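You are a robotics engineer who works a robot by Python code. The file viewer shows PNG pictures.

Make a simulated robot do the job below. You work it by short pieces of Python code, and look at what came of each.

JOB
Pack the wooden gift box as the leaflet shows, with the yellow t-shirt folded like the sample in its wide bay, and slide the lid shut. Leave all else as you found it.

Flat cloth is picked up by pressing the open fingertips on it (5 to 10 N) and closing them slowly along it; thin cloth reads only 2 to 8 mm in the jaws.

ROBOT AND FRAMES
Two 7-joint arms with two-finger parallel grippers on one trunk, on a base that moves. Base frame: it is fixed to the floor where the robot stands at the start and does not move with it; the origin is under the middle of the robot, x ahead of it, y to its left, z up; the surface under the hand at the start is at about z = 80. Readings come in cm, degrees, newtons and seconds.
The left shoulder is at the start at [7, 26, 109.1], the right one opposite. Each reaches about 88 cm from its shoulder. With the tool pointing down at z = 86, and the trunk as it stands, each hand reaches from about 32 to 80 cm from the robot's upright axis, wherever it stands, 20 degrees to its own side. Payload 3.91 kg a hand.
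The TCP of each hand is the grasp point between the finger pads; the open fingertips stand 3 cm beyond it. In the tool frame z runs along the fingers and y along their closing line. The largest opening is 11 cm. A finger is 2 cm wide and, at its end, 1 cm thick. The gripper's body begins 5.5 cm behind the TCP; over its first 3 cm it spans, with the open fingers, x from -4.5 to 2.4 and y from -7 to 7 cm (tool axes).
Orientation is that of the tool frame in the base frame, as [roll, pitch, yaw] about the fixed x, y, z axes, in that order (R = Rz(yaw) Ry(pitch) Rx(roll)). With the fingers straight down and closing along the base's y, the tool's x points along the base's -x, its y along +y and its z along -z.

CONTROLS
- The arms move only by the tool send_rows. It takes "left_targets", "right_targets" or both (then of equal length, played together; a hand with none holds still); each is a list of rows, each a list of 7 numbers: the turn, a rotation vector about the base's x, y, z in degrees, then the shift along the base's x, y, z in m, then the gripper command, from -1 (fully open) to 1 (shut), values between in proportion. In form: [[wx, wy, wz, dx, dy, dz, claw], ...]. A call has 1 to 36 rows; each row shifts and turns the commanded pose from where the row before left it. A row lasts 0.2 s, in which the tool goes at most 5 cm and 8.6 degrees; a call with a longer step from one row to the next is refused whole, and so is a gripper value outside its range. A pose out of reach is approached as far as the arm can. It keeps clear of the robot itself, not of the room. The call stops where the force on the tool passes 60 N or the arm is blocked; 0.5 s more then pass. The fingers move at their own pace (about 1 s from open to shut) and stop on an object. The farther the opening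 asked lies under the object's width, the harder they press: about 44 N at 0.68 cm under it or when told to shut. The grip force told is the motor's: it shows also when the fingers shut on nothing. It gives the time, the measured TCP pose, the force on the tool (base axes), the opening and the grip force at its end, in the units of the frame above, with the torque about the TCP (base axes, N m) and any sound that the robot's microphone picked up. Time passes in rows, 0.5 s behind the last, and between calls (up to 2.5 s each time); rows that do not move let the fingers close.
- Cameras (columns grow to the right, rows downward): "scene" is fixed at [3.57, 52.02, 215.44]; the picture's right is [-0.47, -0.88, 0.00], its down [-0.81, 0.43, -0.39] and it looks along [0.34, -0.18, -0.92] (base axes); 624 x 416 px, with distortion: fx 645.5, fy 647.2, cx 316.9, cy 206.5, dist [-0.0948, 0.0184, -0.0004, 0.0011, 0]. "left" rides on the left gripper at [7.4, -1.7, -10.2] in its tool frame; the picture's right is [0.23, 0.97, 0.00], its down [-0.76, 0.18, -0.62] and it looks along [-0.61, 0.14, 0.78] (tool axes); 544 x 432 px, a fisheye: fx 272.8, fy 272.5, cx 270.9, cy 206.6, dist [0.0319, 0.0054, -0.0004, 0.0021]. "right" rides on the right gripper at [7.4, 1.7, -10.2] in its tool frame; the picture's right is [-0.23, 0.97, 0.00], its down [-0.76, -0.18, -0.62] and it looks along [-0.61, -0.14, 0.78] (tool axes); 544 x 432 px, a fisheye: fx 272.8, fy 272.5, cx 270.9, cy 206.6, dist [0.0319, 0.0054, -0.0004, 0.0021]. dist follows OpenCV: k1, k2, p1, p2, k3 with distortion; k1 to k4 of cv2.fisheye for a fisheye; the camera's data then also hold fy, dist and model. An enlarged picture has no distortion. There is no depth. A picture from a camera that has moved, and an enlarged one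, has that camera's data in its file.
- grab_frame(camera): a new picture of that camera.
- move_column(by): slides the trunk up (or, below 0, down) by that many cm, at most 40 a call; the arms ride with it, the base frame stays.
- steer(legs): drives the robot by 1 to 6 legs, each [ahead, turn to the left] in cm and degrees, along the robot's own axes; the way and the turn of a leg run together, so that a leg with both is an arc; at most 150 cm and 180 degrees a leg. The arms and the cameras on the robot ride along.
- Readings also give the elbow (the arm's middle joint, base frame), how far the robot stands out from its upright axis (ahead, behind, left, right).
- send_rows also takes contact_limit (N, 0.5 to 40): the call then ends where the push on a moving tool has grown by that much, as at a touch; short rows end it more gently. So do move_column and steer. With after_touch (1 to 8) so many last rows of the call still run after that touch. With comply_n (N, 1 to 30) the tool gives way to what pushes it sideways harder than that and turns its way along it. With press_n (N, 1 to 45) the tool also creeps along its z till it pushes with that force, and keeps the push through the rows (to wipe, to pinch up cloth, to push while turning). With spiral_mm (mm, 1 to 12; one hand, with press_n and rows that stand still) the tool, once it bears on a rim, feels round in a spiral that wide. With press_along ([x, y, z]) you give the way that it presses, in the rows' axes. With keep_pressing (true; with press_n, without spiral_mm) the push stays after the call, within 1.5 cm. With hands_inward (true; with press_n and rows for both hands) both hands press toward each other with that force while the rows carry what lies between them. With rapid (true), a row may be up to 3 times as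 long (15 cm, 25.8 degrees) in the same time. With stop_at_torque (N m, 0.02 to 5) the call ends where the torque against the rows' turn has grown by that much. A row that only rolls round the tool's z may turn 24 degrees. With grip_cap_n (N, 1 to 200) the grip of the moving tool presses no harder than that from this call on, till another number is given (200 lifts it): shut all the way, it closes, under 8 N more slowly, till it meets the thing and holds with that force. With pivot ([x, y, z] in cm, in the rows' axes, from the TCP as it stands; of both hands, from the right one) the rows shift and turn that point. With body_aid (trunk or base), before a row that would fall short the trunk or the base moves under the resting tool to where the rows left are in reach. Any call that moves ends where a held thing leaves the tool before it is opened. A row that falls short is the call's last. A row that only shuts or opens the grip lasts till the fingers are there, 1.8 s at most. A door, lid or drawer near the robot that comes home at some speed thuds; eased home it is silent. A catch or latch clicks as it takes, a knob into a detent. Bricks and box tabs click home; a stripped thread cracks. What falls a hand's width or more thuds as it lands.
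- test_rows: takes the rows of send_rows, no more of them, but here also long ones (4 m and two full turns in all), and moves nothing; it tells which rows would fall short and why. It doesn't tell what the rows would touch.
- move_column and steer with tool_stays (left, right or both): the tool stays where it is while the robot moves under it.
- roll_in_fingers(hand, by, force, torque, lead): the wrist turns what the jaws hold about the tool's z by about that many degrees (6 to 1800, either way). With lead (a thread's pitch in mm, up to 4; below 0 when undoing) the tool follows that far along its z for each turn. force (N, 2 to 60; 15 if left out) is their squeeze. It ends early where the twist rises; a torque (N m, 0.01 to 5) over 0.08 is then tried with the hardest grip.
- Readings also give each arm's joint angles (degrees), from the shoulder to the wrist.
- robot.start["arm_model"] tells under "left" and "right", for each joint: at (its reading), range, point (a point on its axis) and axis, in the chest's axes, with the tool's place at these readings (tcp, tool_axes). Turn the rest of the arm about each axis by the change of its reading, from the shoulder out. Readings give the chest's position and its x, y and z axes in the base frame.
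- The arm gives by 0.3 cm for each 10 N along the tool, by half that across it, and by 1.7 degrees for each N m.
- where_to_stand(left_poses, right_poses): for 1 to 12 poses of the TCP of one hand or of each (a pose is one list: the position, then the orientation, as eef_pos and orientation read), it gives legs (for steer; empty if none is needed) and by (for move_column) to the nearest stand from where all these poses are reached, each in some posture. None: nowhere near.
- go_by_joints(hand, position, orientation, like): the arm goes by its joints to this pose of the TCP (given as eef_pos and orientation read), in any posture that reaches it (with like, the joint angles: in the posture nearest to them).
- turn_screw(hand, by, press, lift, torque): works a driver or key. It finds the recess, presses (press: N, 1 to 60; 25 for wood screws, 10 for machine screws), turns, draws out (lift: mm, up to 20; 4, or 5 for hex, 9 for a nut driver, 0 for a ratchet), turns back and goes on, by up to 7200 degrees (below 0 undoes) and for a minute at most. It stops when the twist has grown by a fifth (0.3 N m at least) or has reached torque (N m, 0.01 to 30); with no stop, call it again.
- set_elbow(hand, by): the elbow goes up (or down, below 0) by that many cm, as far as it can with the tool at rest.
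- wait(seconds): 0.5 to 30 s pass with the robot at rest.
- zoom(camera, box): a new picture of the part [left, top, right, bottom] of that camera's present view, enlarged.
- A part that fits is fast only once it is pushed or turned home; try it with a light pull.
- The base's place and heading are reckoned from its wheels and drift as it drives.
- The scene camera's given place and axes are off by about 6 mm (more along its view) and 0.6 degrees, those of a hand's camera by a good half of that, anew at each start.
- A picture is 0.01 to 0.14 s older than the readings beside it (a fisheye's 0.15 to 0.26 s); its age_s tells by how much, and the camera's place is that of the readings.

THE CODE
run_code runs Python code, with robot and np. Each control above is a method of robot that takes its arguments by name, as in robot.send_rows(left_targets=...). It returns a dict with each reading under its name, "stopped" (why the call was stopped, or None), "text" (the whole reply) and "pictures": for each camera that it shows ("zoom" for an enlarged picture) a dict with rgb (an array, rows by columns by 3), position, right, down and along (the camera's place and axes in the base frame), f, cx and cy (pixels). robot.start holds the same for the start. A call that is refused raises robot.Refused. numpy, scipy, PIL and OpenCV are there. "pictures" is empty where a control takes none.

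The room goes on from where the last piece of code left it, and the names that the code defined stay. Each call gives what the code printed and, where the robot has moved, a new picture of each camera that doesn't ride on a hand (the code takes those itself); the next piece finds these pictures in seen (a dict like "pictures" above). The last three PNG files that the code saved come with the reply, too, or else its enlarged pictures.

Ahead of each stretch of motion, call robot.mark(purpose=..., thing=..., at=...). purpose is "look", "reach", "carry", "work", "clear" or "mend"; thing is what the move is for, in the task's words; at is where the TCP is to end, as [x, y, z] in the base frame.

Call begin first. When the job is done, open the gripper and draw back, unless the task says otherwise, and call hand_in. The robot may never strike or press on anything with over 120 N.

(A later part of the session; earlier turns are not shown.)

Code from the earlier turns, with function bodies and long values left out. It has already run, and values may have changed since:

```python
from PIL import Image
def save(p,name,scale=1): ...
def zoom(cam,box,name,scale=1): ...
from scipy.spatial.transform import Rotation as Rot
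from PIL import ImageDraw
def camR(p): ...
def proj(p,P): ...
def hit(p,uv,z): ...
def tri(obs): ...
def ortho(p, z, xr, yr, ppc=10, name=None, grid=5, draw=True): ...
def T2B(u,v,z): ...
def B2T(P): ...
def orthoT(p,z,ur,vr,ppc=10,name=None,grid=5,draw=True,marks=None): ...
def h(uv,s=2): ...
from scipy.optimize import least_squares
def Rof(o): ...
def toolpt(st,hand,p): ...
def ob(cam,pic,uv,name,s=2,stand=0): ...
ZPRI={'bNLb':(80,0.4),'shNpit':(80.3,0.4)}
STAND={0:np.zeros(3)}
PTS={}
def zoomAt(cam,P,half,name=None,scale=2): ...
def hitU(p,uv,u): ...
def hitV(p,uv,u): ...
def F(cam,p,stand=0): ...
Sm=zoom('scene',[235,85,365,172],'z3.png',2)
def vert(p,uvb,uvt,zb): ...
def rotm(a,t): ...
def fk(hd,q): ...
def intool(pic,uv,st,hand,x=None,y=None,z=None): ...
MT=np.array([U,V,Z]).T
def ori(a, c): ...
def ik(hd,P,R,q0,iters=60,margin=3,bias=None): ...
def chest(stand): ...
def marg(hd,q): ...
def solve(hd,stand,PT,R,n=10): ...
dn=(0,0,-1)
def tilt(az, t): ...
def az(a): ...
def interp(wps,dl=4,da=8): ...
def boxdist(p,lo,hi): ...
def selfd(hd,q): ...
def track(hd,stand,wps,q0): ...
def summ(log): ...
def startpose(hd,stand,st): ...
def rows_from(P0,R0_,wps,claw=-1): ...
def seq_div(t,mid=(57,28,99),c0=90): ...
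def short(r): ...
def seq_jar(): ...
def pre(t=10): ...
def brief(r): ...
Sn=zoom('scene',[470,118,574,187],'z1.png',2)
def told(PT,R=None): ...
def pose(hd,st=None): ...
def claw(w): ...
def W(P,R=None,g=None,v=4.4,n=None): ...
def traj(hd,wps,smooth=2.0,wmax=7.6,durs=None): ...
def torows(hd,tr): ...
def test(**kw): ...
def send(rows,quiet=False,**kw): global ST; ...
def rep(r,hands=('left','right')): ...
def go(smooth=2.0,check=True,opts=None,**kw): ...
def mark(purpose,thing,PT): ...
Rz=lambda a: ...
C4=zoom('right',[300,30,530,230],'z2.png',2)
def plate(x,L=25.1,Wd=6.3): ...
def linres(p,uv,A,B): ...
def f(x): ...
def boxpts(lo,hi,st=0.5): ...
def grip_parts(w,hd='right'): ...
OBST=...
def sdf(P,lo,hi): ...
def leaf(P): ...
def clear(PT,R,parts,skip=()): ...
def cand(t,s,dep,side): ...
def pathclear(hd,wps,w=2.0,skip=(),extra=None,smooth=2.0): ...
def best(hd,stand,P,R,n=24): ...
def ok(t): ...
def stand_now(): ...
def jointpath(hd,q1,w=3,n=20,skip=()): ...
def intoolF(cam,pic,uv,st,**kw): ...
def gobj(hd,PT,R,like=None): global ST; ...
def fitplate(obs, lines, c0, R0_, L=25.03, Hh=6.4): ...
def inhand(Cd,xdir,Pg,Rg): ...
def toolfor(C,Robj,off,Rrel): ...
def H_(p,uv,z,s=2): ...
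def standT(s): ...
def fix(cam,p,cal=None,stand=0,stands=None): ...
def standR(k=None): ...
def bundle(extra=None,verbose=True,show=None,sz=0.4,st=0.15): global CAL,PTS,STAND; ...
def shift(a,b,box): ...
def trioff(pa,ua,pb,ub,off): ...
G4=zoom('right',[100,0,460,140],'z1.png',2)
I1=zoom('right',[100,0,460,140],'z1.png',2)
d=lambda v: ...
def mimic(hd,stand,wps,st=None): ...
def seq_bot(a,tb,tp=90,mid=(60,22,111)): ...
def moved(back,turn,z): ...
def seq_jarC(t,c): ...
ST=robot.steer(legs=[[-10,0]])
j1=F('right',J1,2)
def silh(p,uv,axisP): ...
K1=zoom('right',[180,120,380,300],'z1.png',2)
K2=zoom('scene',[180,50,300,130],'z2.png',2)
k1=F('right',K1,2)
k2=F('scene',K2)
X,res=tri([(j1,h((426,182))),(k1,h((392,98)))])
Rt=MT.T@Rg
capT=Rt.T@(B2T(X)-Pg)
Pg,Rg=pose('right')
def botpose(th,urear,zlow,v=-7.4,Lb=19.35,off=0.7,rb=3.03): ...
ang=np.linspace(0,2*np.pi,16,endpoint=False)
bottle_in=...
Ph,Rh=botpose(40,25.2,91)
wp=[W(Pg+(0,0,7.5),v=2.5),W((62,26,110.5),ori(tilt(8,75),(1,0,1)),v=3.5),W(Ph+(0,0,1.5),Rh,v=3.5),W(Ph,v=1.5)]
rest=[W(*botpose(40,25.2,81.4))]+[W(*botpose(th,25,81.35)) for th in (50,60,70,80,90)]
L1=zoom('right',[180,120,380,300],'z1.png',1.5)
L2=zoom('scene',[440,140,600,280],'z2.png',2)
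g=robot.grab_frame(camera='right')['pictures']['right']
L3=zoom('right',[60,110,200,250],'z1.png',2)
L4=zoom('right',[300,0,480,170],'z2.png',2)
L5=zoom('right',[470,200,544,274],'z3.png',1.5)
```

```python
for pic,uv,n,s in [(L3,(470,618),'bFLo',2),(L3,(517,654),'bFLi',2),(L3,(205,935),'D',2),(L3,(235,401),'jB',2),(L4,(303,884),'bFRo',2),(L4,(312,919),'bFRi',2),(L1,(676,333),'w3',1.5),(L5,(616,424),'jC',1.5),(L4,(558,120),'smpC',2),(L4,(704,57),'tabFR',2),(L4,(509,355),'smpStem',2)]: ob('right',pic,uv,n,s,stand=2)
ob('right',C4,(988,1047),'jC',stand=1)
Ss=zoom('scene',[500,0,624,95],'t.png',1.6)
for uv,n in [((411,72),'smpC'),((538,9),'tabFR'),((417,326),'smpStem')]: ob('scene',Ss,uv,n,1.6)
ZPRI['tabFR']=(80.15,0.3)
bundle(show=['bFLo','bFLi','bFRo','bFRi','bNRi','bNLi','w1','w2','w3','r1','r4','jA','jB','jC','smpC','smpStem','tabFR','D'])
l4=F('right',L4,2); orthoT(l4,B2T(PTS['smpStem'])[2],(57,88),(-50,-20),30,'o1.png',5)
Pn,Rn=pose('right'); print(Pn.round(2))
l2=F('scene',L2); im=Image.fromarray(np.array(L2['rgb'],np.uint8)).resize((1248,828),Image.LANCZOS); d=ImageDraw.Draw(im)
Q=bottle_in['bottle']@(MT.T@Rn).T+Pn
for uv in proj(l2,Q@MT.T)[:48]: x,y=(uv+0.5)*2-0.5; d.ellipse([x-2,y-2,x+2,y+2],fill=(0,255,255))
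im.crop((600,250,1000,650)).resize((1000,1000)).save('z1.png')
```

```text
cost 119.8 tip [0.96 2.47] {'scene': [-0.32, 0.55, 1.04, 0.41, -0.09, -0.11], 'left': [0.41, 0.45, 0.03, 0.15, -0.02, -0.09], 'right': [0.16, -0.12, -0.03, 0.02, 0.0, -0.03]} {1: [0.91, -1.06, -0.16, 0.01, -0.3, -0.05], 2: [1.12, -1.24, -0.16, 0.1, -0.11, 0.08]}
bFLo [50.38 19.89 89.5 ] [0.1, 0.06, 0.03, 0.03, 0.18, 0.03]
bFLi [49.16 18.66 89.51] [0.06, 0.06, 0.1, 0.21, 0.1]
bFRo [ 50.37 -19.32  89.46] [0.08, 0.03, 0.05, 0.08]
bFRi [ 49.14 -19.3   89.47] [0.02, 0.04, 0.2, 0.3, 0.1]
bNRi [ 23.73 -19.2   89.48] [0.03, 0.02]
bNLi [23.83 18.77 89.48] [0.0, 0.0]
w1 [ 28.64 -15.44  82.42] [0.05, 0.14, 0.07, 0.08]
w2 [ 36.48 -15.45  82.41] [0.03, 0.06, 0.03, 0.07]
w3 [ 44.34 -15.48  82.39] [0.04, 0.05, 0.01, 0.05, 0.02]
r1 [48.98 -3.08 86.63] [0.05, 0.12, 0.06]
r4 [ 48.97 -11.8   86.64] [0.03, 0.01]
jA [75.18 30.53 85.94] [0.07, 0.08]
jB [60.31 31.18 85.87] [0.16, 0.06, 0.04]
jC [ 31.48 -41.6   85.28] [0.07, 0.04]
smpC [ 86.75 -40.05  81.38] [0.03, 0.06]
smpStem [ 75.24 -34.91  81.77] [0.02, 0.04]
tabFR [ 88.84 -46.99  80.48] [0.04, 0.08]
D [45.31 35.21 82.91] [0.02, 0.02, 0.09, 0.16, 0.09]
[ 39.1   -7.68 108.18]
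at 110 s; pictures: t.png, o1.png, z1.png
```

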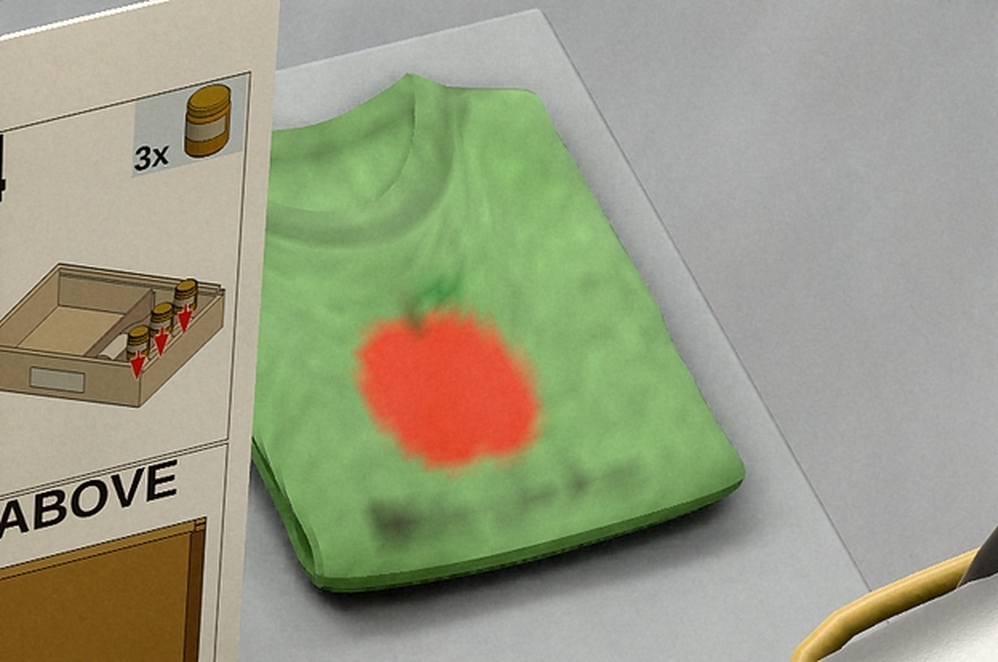

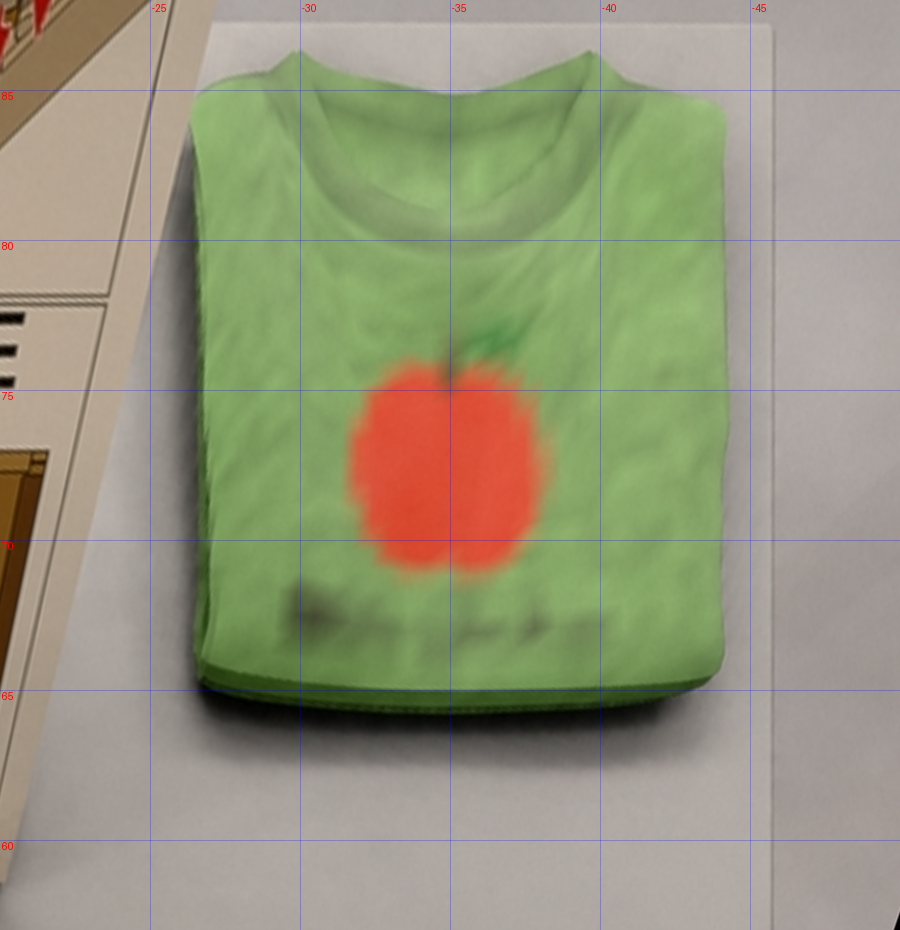

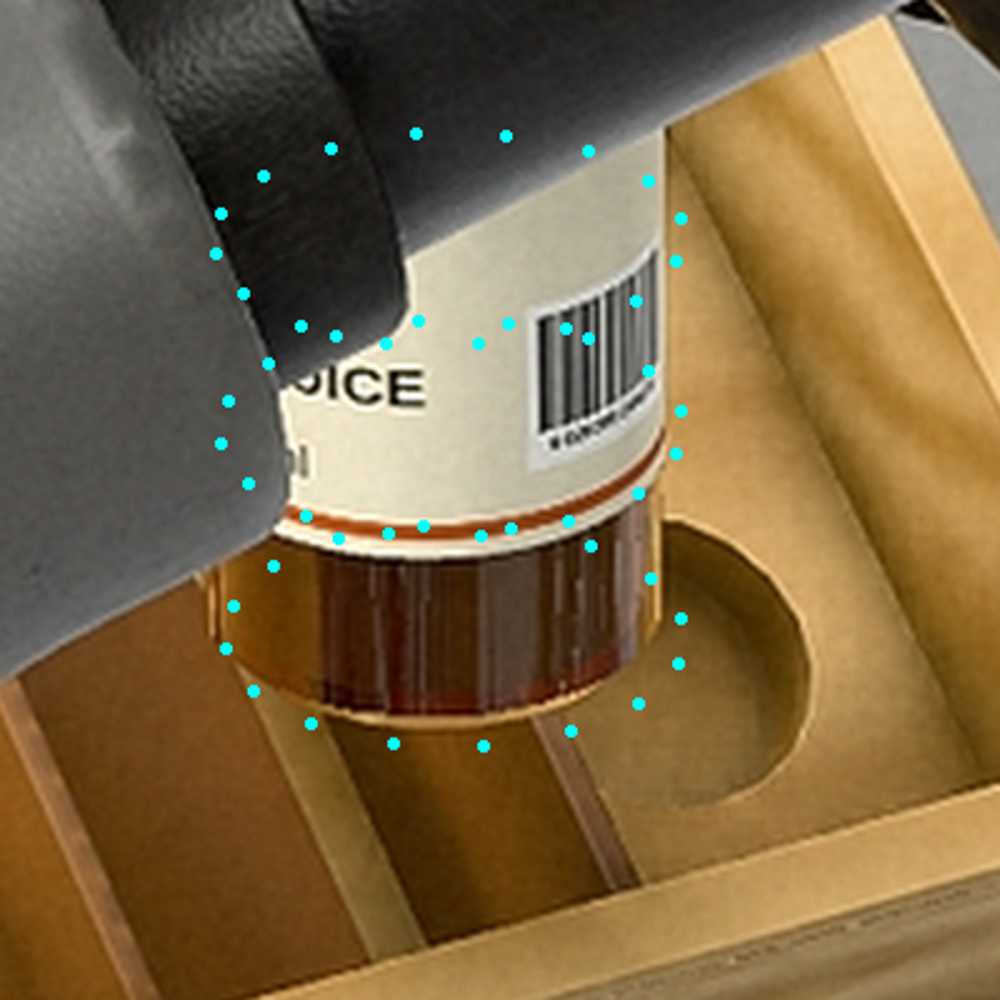

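```python
vb=-7.5
wp=[W(*botpose(48,24.9,87,vb),v=1.0),W(*botpose(60,24.7,83.5,vb),v=1.0),W(*botpose(70,24.6,82.3,vb),v=1.0),W(*botpose(80,24.6,81.9,vb),v=1.0),W(*botpose(90,24.6,81.7,vb),v=1.0),W(*botpose(90,24.6,80.7,vb),v=0.3)]
print(pathclear('right',wp[:-1],2.8,extra=bottle_in,skip=('table','floor')))
r=go(right=wp,opts=dict(contact_limit=5))
L1=zoom('right',[120,60,440,300],'z1.png',1.5)
```

```text
(26, [((0.42, 'bottle', 'div1'), 11), ((0.42, 'bottle', 'div1'), 12), ((0.42, 'bottle', 'div1'), 13)])
stopped: stopped in row 4 (right hand): the force on the tool changed by as much as was asked; the commanded pose now lies on the row's line, as far along as the tool got | t 111.5 chest z 135.15
right T [ 39.56  -7.58 106.66] z [ 0.729  0.001 -0.684] x [ 0.684 -0.003  0.729] F [-0.2 -0.  -4.8] M [ 0.02 -0.17 -0.02] w 2.66 g 43.6 
   q [11.2, 114.4, -112.5, 114.1, 56.2, -3.5, -86.2] el [ 22.  -4. 148.]
   right joints allow a turn about the tool's z of : [260.0, -80.0]
   stopped in row 4 (right hand) : the force on the tool changed by as much as was asked; the commanded pose now lies on the row's line, as far along as the tool got
at 111 s; pictures: scene, z1.png
```

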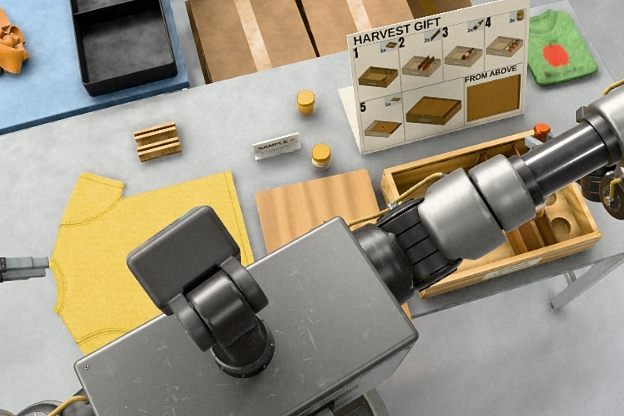

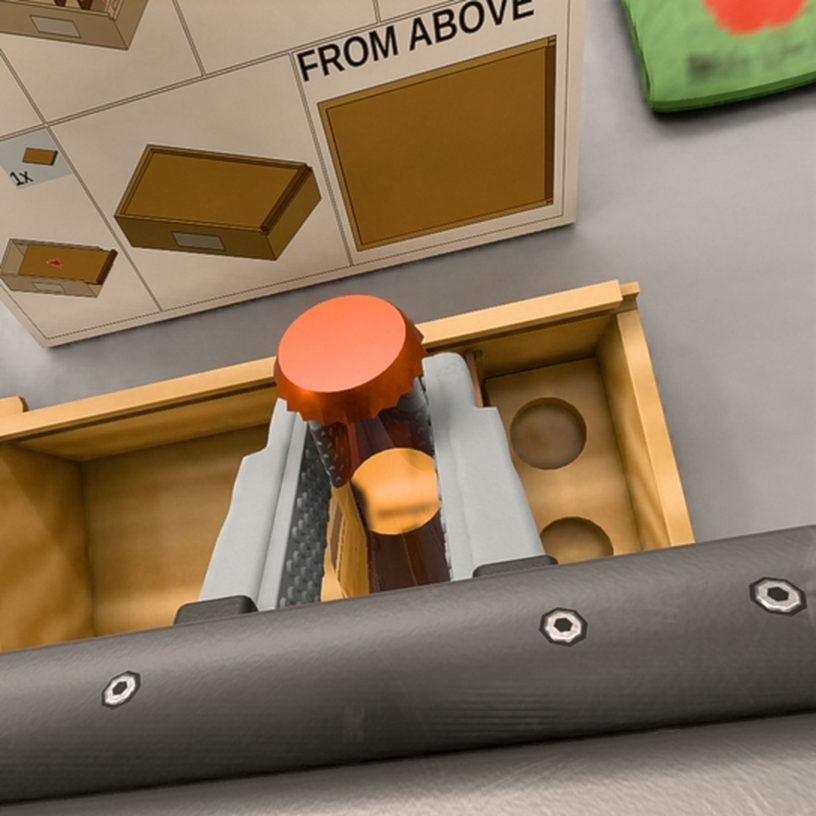

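```python
print(ST['text'][-400:])
M1=zoom('right',[180,120,380,300],'z1.png',2); M2=zoom('scene',[470,110,620,270],'z2.png',2)
g=robot.grab_frame(camera='left')['pictures']['left']; uv=proj(g,told((32,-7,90)))[0]; print(uv)
M3=zoom('left',[int(max(0,uv[0]-50)),int(max(0,uv[1]-50)),int(min(544,uv[0]+50)),int(uv[1]+50)],'z3.png',2)
```

```text
k travel left (down, up): [-86.2, 7.8]
robot x, y, heading: [13.6, 53.58, 4.3]
stands out: [55.0, 28.0, 64.0, 73.0]
chest position: [13.39, 53.71, 135.15]
chest axes: [[0.9973, 0.0731, 0.0], [-0.0731, 0.9973, 0.0002], [0.0, -0.0002, 1.0]]
stopped in row 4 (right hand): the force on the tool changed by as much as was asked; the commanded pose now lies on the row's line, as far along as the tool got
[177.37683442  -4.57638737]
at 111 s; pictures: z1.png, z2.png, z3.png
```

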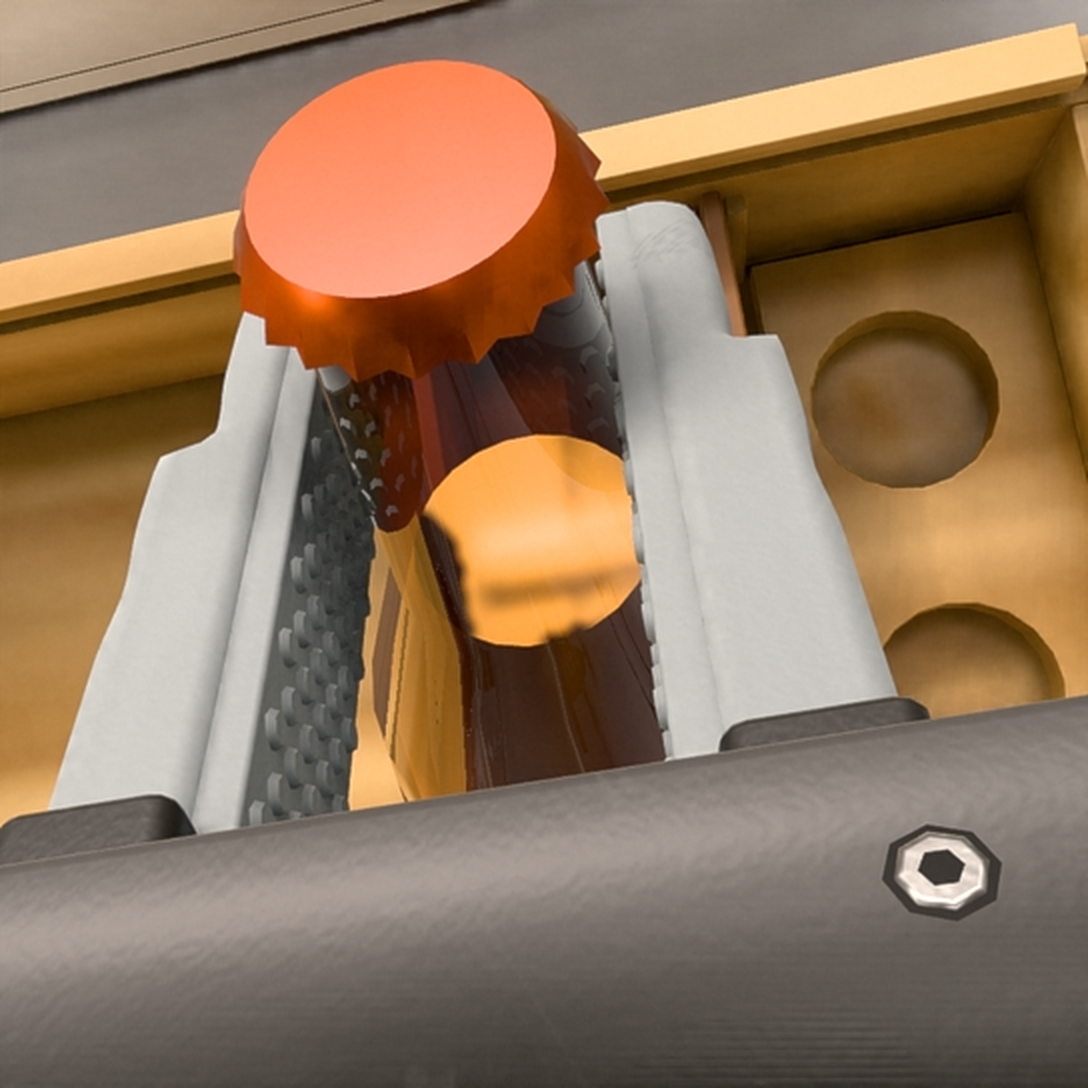

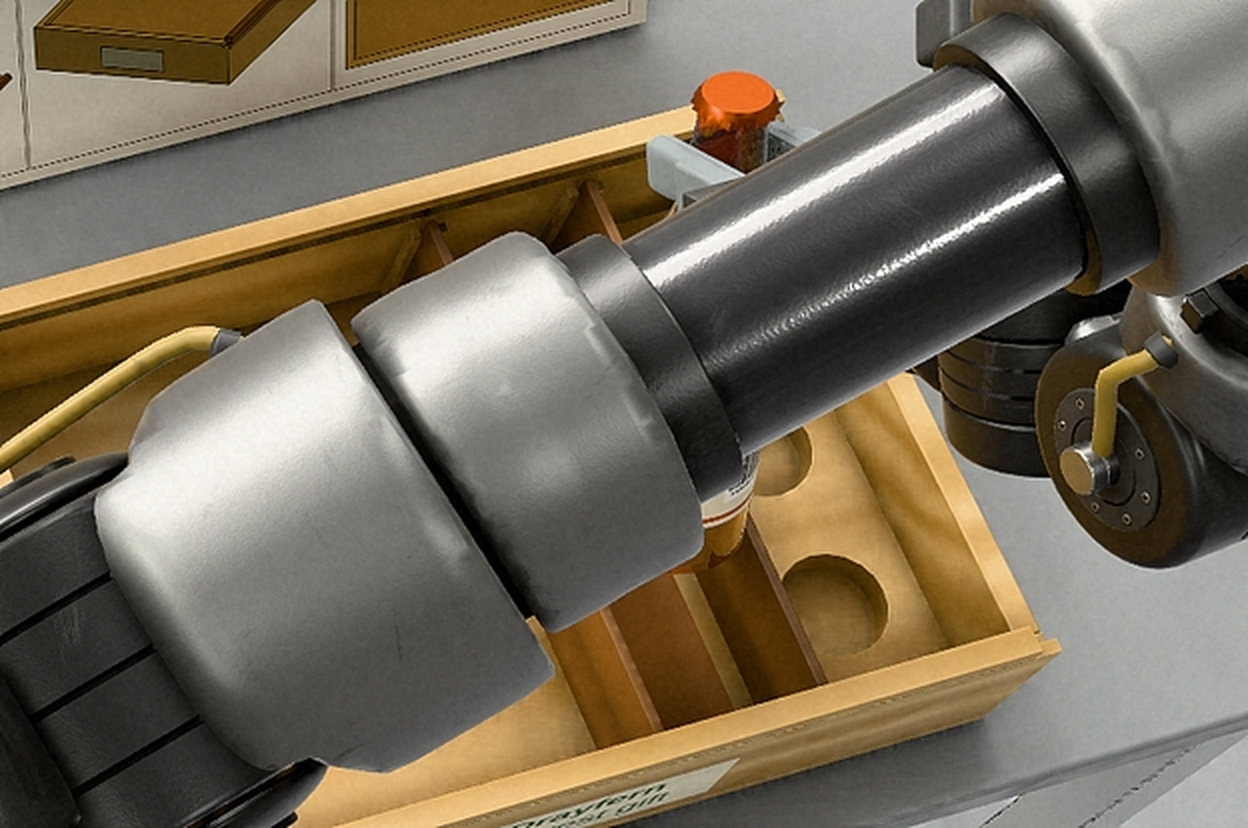

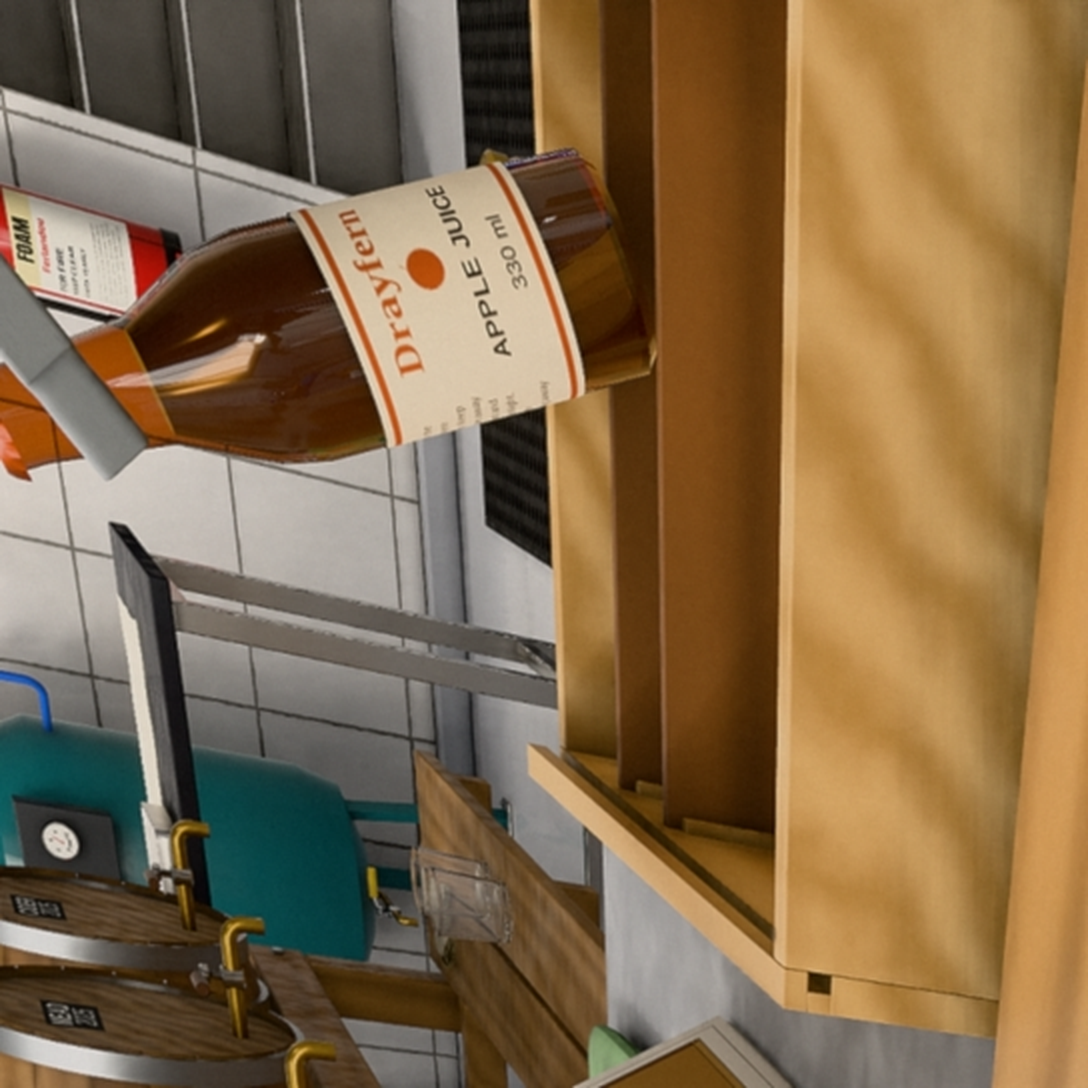

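```python
def aimfix(p,refs):
    # small rotation of the camera so that reference points match
    def mk(x):
        q=dict(p); q['right'],q['down'],q['along']=Rot.from_rotvec(x).as_matrix()@camR(p); return q
    sol=least_squares(lambda x:np.concatenate([np.concatenate([(proj(mk(x),P)[0]-uv) for uv,P in refs]),x*300]),np.zeros(3)); print('aim',np.degrees(sol.x).round(2),sol.fun.round(1)); return mk(sol.x)
m3=aimfix(F('left',M3,2),[(h((786,1005)),PTS['bFLo']),(h((528,775)),PTS['bFRo'])])
def HV(p,uv,v,s=2): return B2T(hitV(p,h(uv,s),v))
pts=[HV(m3,uv,-7.5) for uv in [(578,148),(657,372),(291,213),(388,447),(505,163),(585,397),(122,322),(148,446)]]; print(np.round(pts,2))
base=(pts[0]+pts[1])/2; lab=(pts[2]+pts[3])/2; nk=(pts[6]+pts[7])/2
dd=nk-base; print('base',base.round(2),'angle',np.degrees(np.arctan2(dd[0],dd[2])).round(1))
m1=F('right',M1,2); m2=F('scene',M2)
X,res=tri([(m1,h((400,178))),(m2,h((738,94)))]); print('cap',B2T(X).round(2),res, 'len',np.linalg.norm(B2T(X)-base))
Pn,Rn=pose('right'); Rt=MT.T@Rn; print(Pn.round(2),'cap in tool',(Rt.T@(B2T(X)-Pn)).round(2),'base in tool',(Rt.T@(base-Pn)).round(2))
print('finger tip corners',HV(m3,(108,482),-6.0).round(2),HV(m3,(148,443),-6.0).round(2),(Pn+Rt@np.array((0.96,-1.4,2.55))).round(2),(Pn+Rt@np.array((-0.96,-1.4,2.55))).round(2))
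```

```text
aim [ 0.09 -0.11 -0.14] [-1.9 -0.3  1.9  0.2  0.5 -0.6 -0.7]
[[ 29.9   -7.5   89.26]
 [ 35.29  -7.5   86.65]
 [ 33.99  -7.5   98.72]
 [ 39.6   -7.5   96.21]
 [ 30.93  -7.5   91.72]
 [ 36.61  -7.5   89.27]
 [ 38.12  -7.5  104.3 ]
 [ 41.31  -7.5  104.  ]]
base [32.6  -7.5  87.96] angle 23.7
cap [ 41.78  -7.55 108.73] [0.04 0.04] len 22.71341280601087
[ 39.56  -7.58 106.66] cap in tool [ 3.03 -0.03  0.2 ] base in tool [-18.41  -0.02   7.72]
finger tip corners [ 42.49  -6.   105.5 ] [ 41.14  -6.   104.11] [ 42.08  -6.18 105.62] [ 40.76  -6.17 104.22]
at 111 s; pictures: none, as the robot has not moved
```

```python
capB=Rt.T@(B2T(X)-Pn); baseB=Rt.T@(base-Pn); axB=(capB-baseB); axB[1]=0; axB/=np.linalg.norm(axB); baseB[1]=0
rel=np.degrees(np.arctan2(-axB[2],axB[0])); print('rel',rel)
def botpose2(th,urear,zlow,v=-7.45,rb=3.03,ch=0.3):
    t=np.radians(th); tt=np.radians(th+rel); xt=np.array([np.sin(tt),0,np.cos(tt)]); zt=np.array([np.cos(tt),0,-np.sin(tt)]); R=ori(zt,xt)
    B=np.array([urear+rb*np.cos(t),v,zlow+(rb-ch)*np.sin(t)-ch*np.cos(t)+ch]); return B-(MT.T@R)@baseB,R
th0=np.degrees(np.arctan2(*(Rt@axB)[[0,2]])); print(th0)
P1,R1_=botpose2(th0,25.0,82.0); print(P1.round(2))
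mark('carry','bottle',botpose2(90,24.6,81.1)[0])
r=go(right=[W(P1,R1_,v=0.6),W(P1-(0,0,1.5),v=0.25)],opts=dict(contact_limit=3))
N3=zoom('left',[120,0,230,45],'z3.png',1.5)
```

```text
rel 19.323833691247714
23.834943448322047
[ 34.73  -7.45 101.84]
stopped: stopped in row 19 (right hand): the force on the tool changed by as much as was asked; the commanded pose now lies on the row's line, as far along as the tool got | t 116.0 chest z 135.14
right T [ 34.77  -7.61 100.89] z [ 0.729  0.003 -0.684] x [ 0.684 -0.003  0.729] F [-0.6 -0.1 -4.7] M [-0.   -0.2  -0.01] w 2.66 g 44.3 
   q [14.0, 102.8, -128.2, 108.3, 70.4, -5.6, -90.4] el [ 23.  -5. 140.]
   right joints allow a turn about the tool's z of : [270.0, -80.0]
   stopped in row 19 (right hand) : the force on the tool changed by as much as was asked; the commanded pose now lies on the row's line, as far along as the tool got
at 116 s; pictures: scene, z3.png
```

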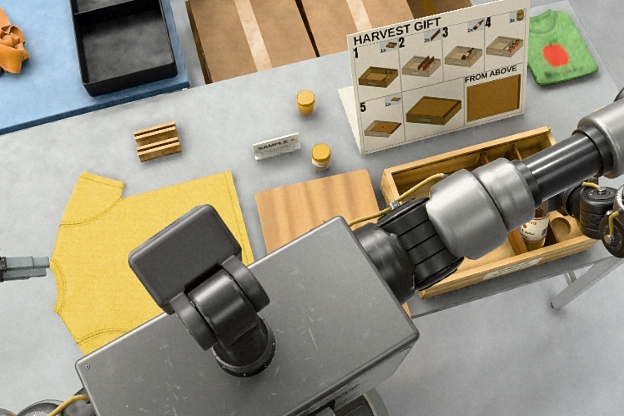

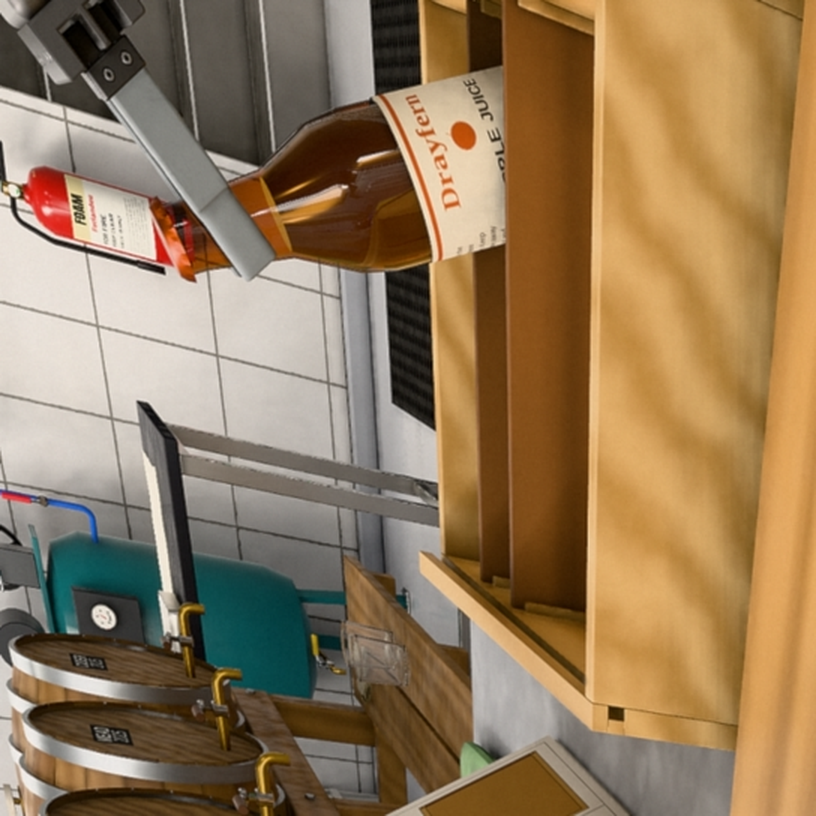

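```python
vb=-7.5
wp=[W(*botpose2(th,ur,zl,vb),n=n) for th,ur,zl,n in [(30,24.9,81.08,2),(36,24.8,81.02,2),(42,24.7,80.98,2),(48,24.6,80.95,2),(54,24.6,80.95,2),(60,24.5,80.95,2),(66,24.5,80.95,2),(72,24.5,80.95,2)]]
print(test(right=wp+[W(*botpose2(80,24.5,80.95,vb)),W(*botpose2(88,24.5,80.95,vb))])[:200])
r=go(right=wp,smooth=1.5)
N3=zoom('left',[120,0,230,45],'z3.png',1.5); M1=zoom('right',[130,60,430,300],'z1.png',1.5)
```

```text
every row is in reach
stopped: None | t 120.2 chest z 135.15
right T [43.97 -7.43 91.14] z [-0.018 -0.007 -1.   ] x [ 1.     0.006 -0.019] F [ 0.6 -0.7 -1.7] M [-0.07 -0.05  0.12] w 2.66 g 44.5 
   q [4.7, 94.5, -56.6, 89.6, -39.2, 4.7, -76.7] el [ 28.  -4. 136.]
   right joints allow a turn about the tool's z of : [250.0, -90.0]
at 120 s; pictures: scene, z3.png, z1.png
```

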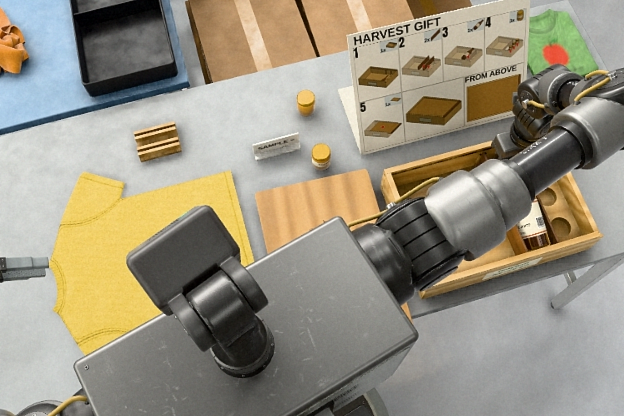

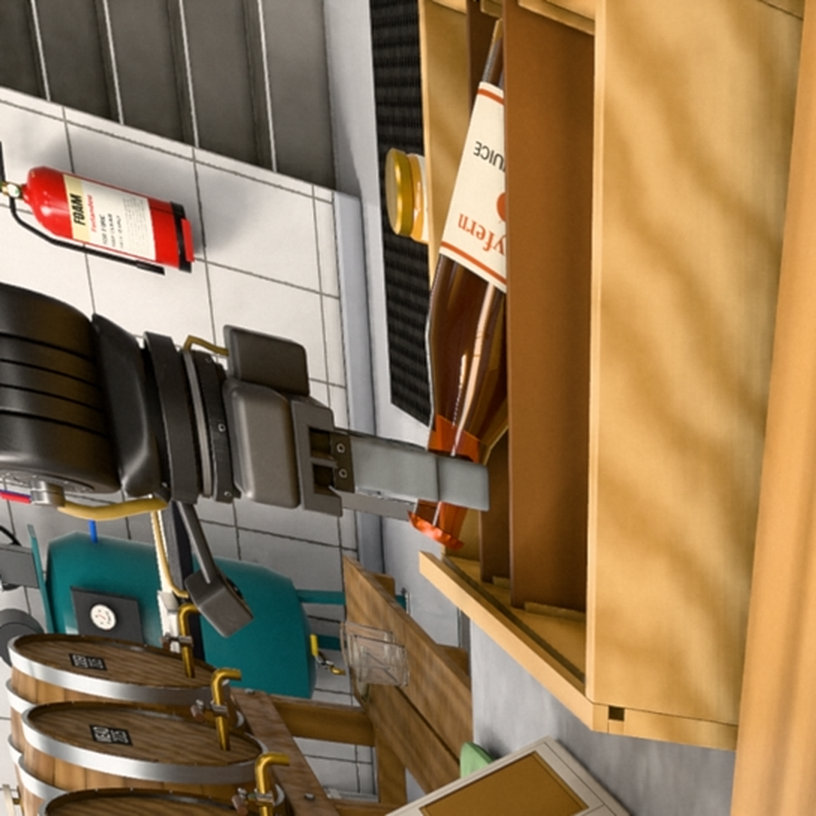

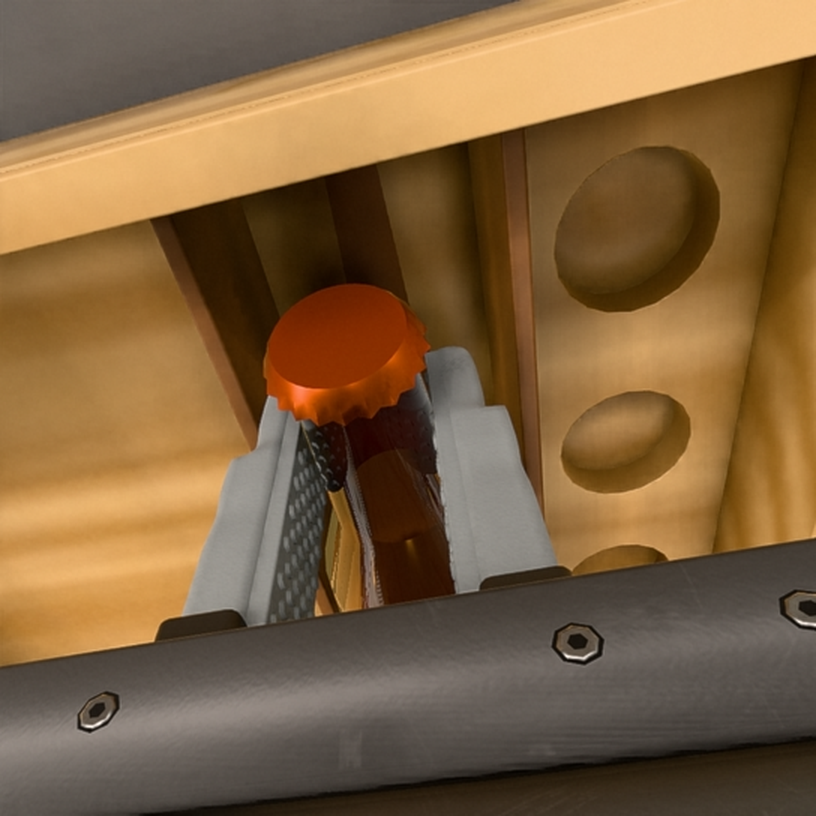

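```python
for th in (80,84,88,90): 
    P_,R_=botpose2(th,24.5,80.98,vb); print(th,P_.round(2),clear(P_,R_,grip_parts(3.6))[:3])
P84,R84=botpose2(84,24.5,80.98,vb); P90,R90=botpose2(90,24.5,81.05,vb)
Pe=np.array([P90[0]-0.1,vb,P90[2]]); print(clear(Pe,R84,grip_parts(3.6))[:3])
r=go(right=[W(*botpose2(78,24.5,80.98,vb),n=2),W(P84,R84,n=2.5),W(Pe+(0,0,0.25),R84,n=3)],smooth=1.5)
N3=zoom('left',[120,0,230,45],'z3.png',1.2); M1=zoom('right',[130,60,430,300],'z1.png',1.2)
```

```text
80 [44.44 -7.5  88.55] [(0.7, 'fing', 'div1'), (0.88, 'fing', 'div2'), (3.44, 'fing', 'far')]
84 [44.51 -7.5  87.23] [(0.25, 'fing', 'div1'), (0.43, 'fing', 'div2'), (2.67, 'body', 'far')]
88 [44.48 -7.5  85.89] [(0.25, 'fing', 'div1'), (0.43, 'fing', 'div2'), (1.11, 'body', 'far')]
90 [44.42 -7.5  85.2 ] [(0.25, 'fing', 'div1'), (0.43, 'fing', 'div2'), (0.59, 'body', 'far')]
[(0.25, 'fing', 'div1'), (0.43, 'fing', 'div2'), (1.28, 'body', 'far')]
stopped: None | t 122.4 chest z 135.15
right T [44.35 -7.41 85.66] z [-0.245  0.002 -0.97 ] x [ 0.97   0.004 -0.245] F [ 1.8 -0.3  1.1] M [-0.04  0.45  0.06] w 2.66 g 44.6 
   q [16.9, 76.4, -51.1, 64.5, -68.2, 1.2, -93.1] el [ 31.  -2. 125.]
   right joints allow a turn about the tool's z of : [270.0, -80.0]
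at 122 s; pictures: scene, z3.png, z1.png
```

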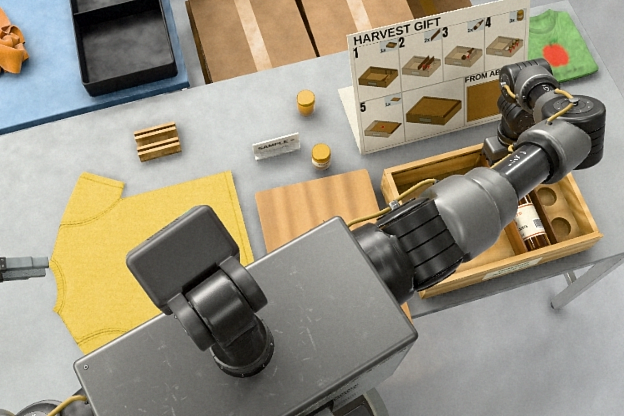

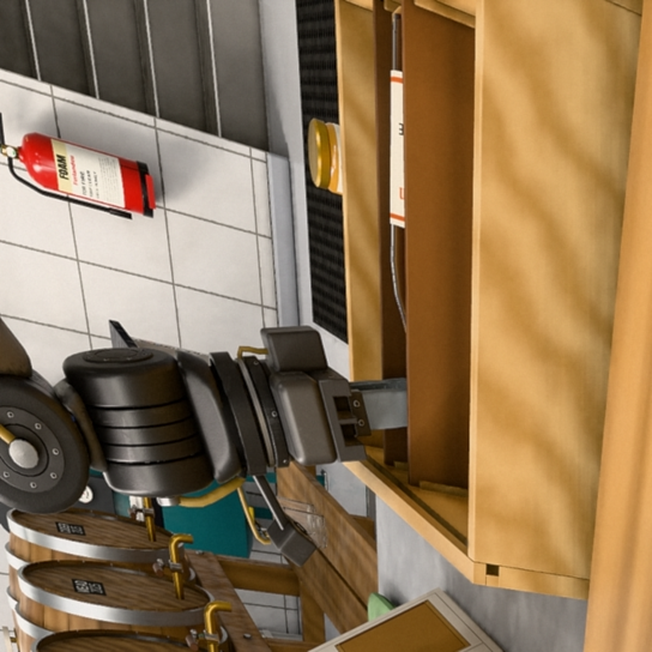

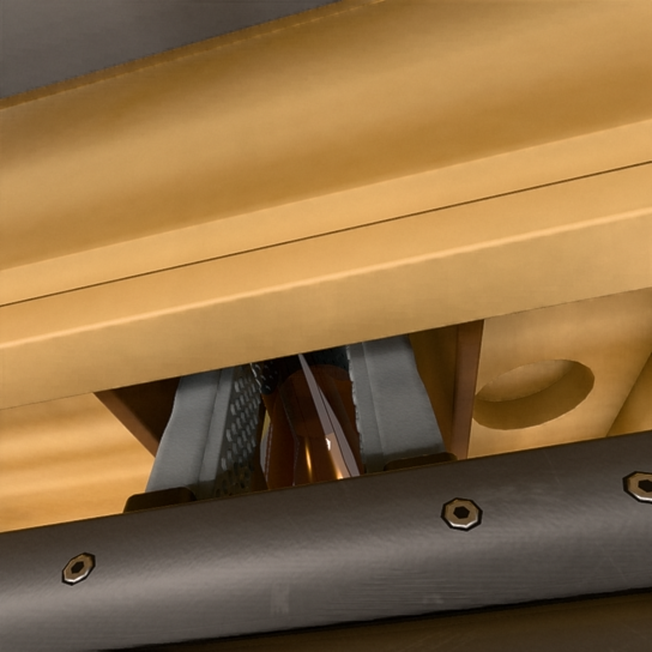

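```python
Pn,Rn=pose('right'); zt=(MT.T@Rn)[:,2]
mark('clear','bottle',Pn-9*zt)
r=go(right=[W(Pn,Rn,claw(3.7),n=3),W(Pn-9*zt,v=3)],smooth=1.2)
OBST['bottleL']=((24.4,-10.5,81),(47.6,-4.3,87.2))
RA=ori(dn,az(20)); 
wp=[W((56,20,99),ori(dn,az(10)),claw(6.2)),W((73,30.5,95),RA),W((75.2,30.55,91.5),v=3)]
print(pathclear('right',wp,6.2))
for c in (-90,90): print(c,test(right=wp+[W((75.2,30.55,85.3)),W((72,31,95)),W((56,20,98),ori(dn,az(c/3))),W((44.3,-15.45,96),ori(dn,az(c))),W((44.3,-15.45,86.3))])[:160])
mark('reach','honey jar',(75.2,30.55,85.3))
r=go(right=wp)
O1=zoom('right',[170,70,370,270],'z1.png',2); O2=zoom('scene',[440,120,620,280],'z2.png',2)
```

```text
stopped: None | t 125.5 chest z 135.15
right T [46.6  -7.51 94.12] z [-0.231 -0.    -0.973] x [ 0.973 -0.001 -0.231] F [-0.6 -0.3  0. ] M [ 0.06 -0.08 -0.01] w 3.55 g 0.0 
   q [22.0, 83.6, -47.2, 72.6, -77.7, 1.9, -89.4] el [ 30.  -3. 130.]
   right joints allow a turn about the tool's z of : [260.0, -80.0]
(15, [((0.97, 'body', 'leaflet'), 12), ((1.31, 'body', 'leaflet'), 13), ((1.45, 'fing', 'leaflet'), 11)])
-90 every row is in reach
90 right hand would fall short: row 8 (row 8: joint 1 at its end (1 is at the shoulder); short by 2.8 cm and 0.0 degrees; another posture of the arm reaches the la
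stopped: None | t 128.9 chest z 135.07
right T [75.2  30.46 91.55] z [-0.001  0.003 -1.   ] x [0.941 0.339 0.   ] F [-0.4  0.   0.3] M [ 0.   -0.07  0.01] w 6.16 g 0.0 
   q [77.7, 30.3, -105.7, 46.2, -66.5, 7.3, -76.7] el [ 53.  24. 127.]
   right joints allow a turn about the tool's z of : [280.0, -120.0]
at 129 s; pictures: scene, z1.png, z2.png
```

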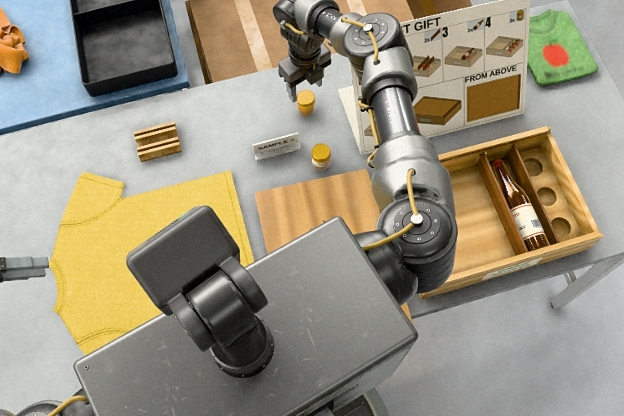

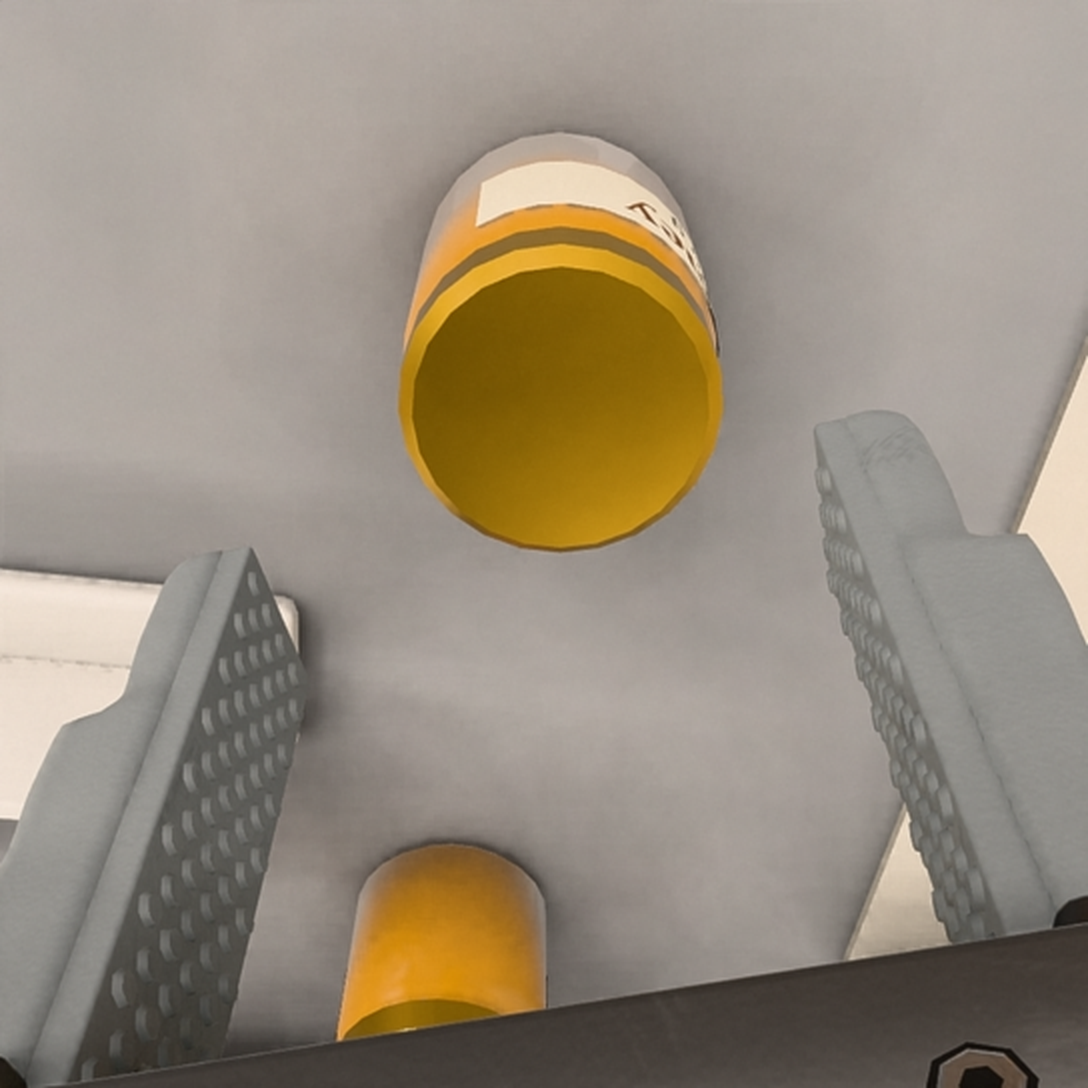

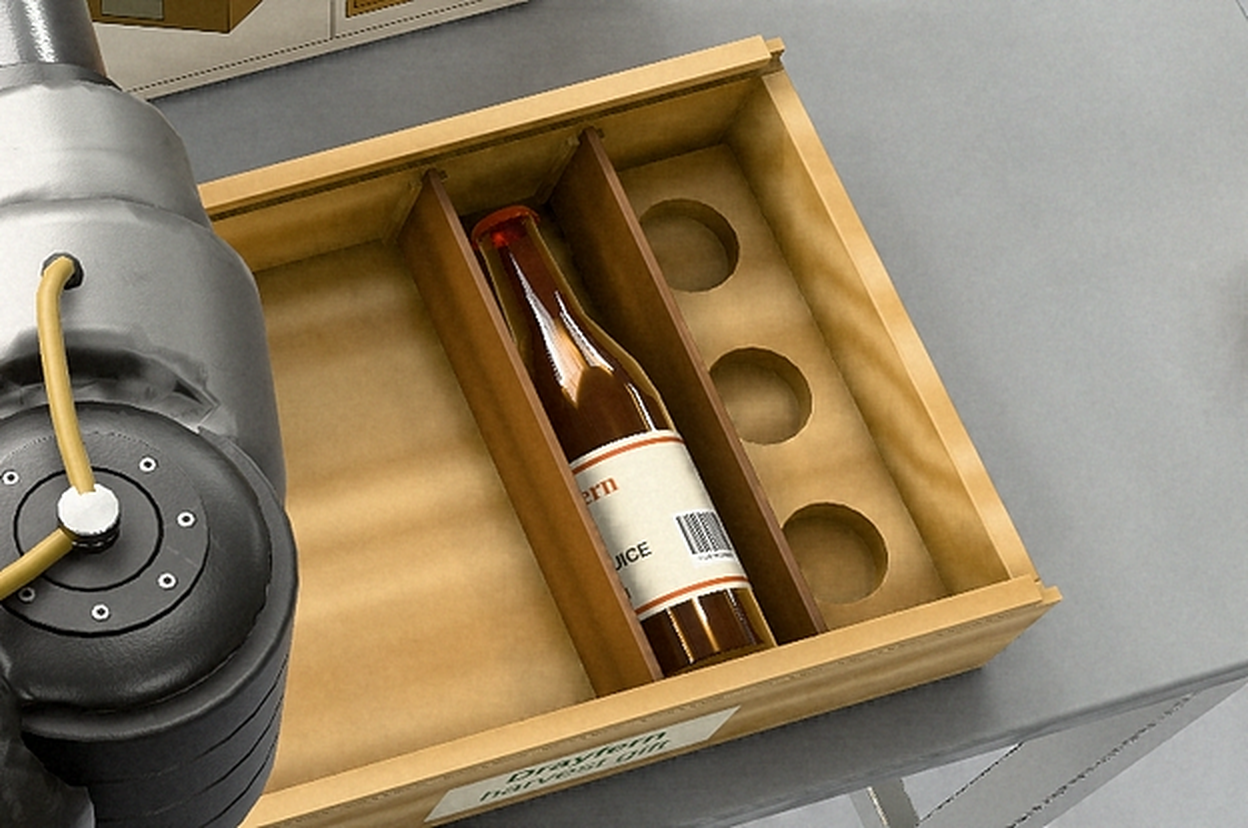

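```python
def circ(p,uvs,z,s=2):
    Q=np.array([B2T(hit(p,h(uv,s),z))[:2] for uv in uvs]); A=np.c_[2*Q,np.ones(len(Q))]; c=np.linalg.lstsq(A,(Q**2).sum(1),rcond=None)[0]
    return c[:2].round(2),round(float(np.sqrt(c[2]+c[0]**2+c[1]**2)),3)
o1=F('right',O1,2); sm=F('scene',Sm)
print('scene top',circ(sm,[(602,116),(757,116),(680,50),(680,183)],85.8))
for z in (85.5,85.8): print(z,circ(o1,[(413,405),(708,405),(560,266),(560,548)],z))
print('base',circ(o1,[(560,131),(447,193),(672,193),(500,146),(620,146)],80.3))
print('well',circ(F('right',I1,1),[(954,388),(880,302),(838,527),(800,520),(935,460)],82.4), circ(F('right',G4,1),[(506,480),(676,465),(592,367),(585,582)],82.4),circ(F('scene',Sn),[(626,578),(868,600),(733,482),(762,696)],82.4))
```

```text
scene top (array([75.35, 30.52]), 1.937)
85.5 (array([75.55, 30.31]), 1.963)
85.8 (array([75.68, 30.33]), 1.927)
base (array([75.64, 30.33]), 2.182)
well (array([ 44.24, -15.42]), 2.423) (array([ 44.26, -15.36]), 2.415) (array([ 44.32, -15.47]), 2.371)
at 129 s; pictures: none, as the robot has not moved
```

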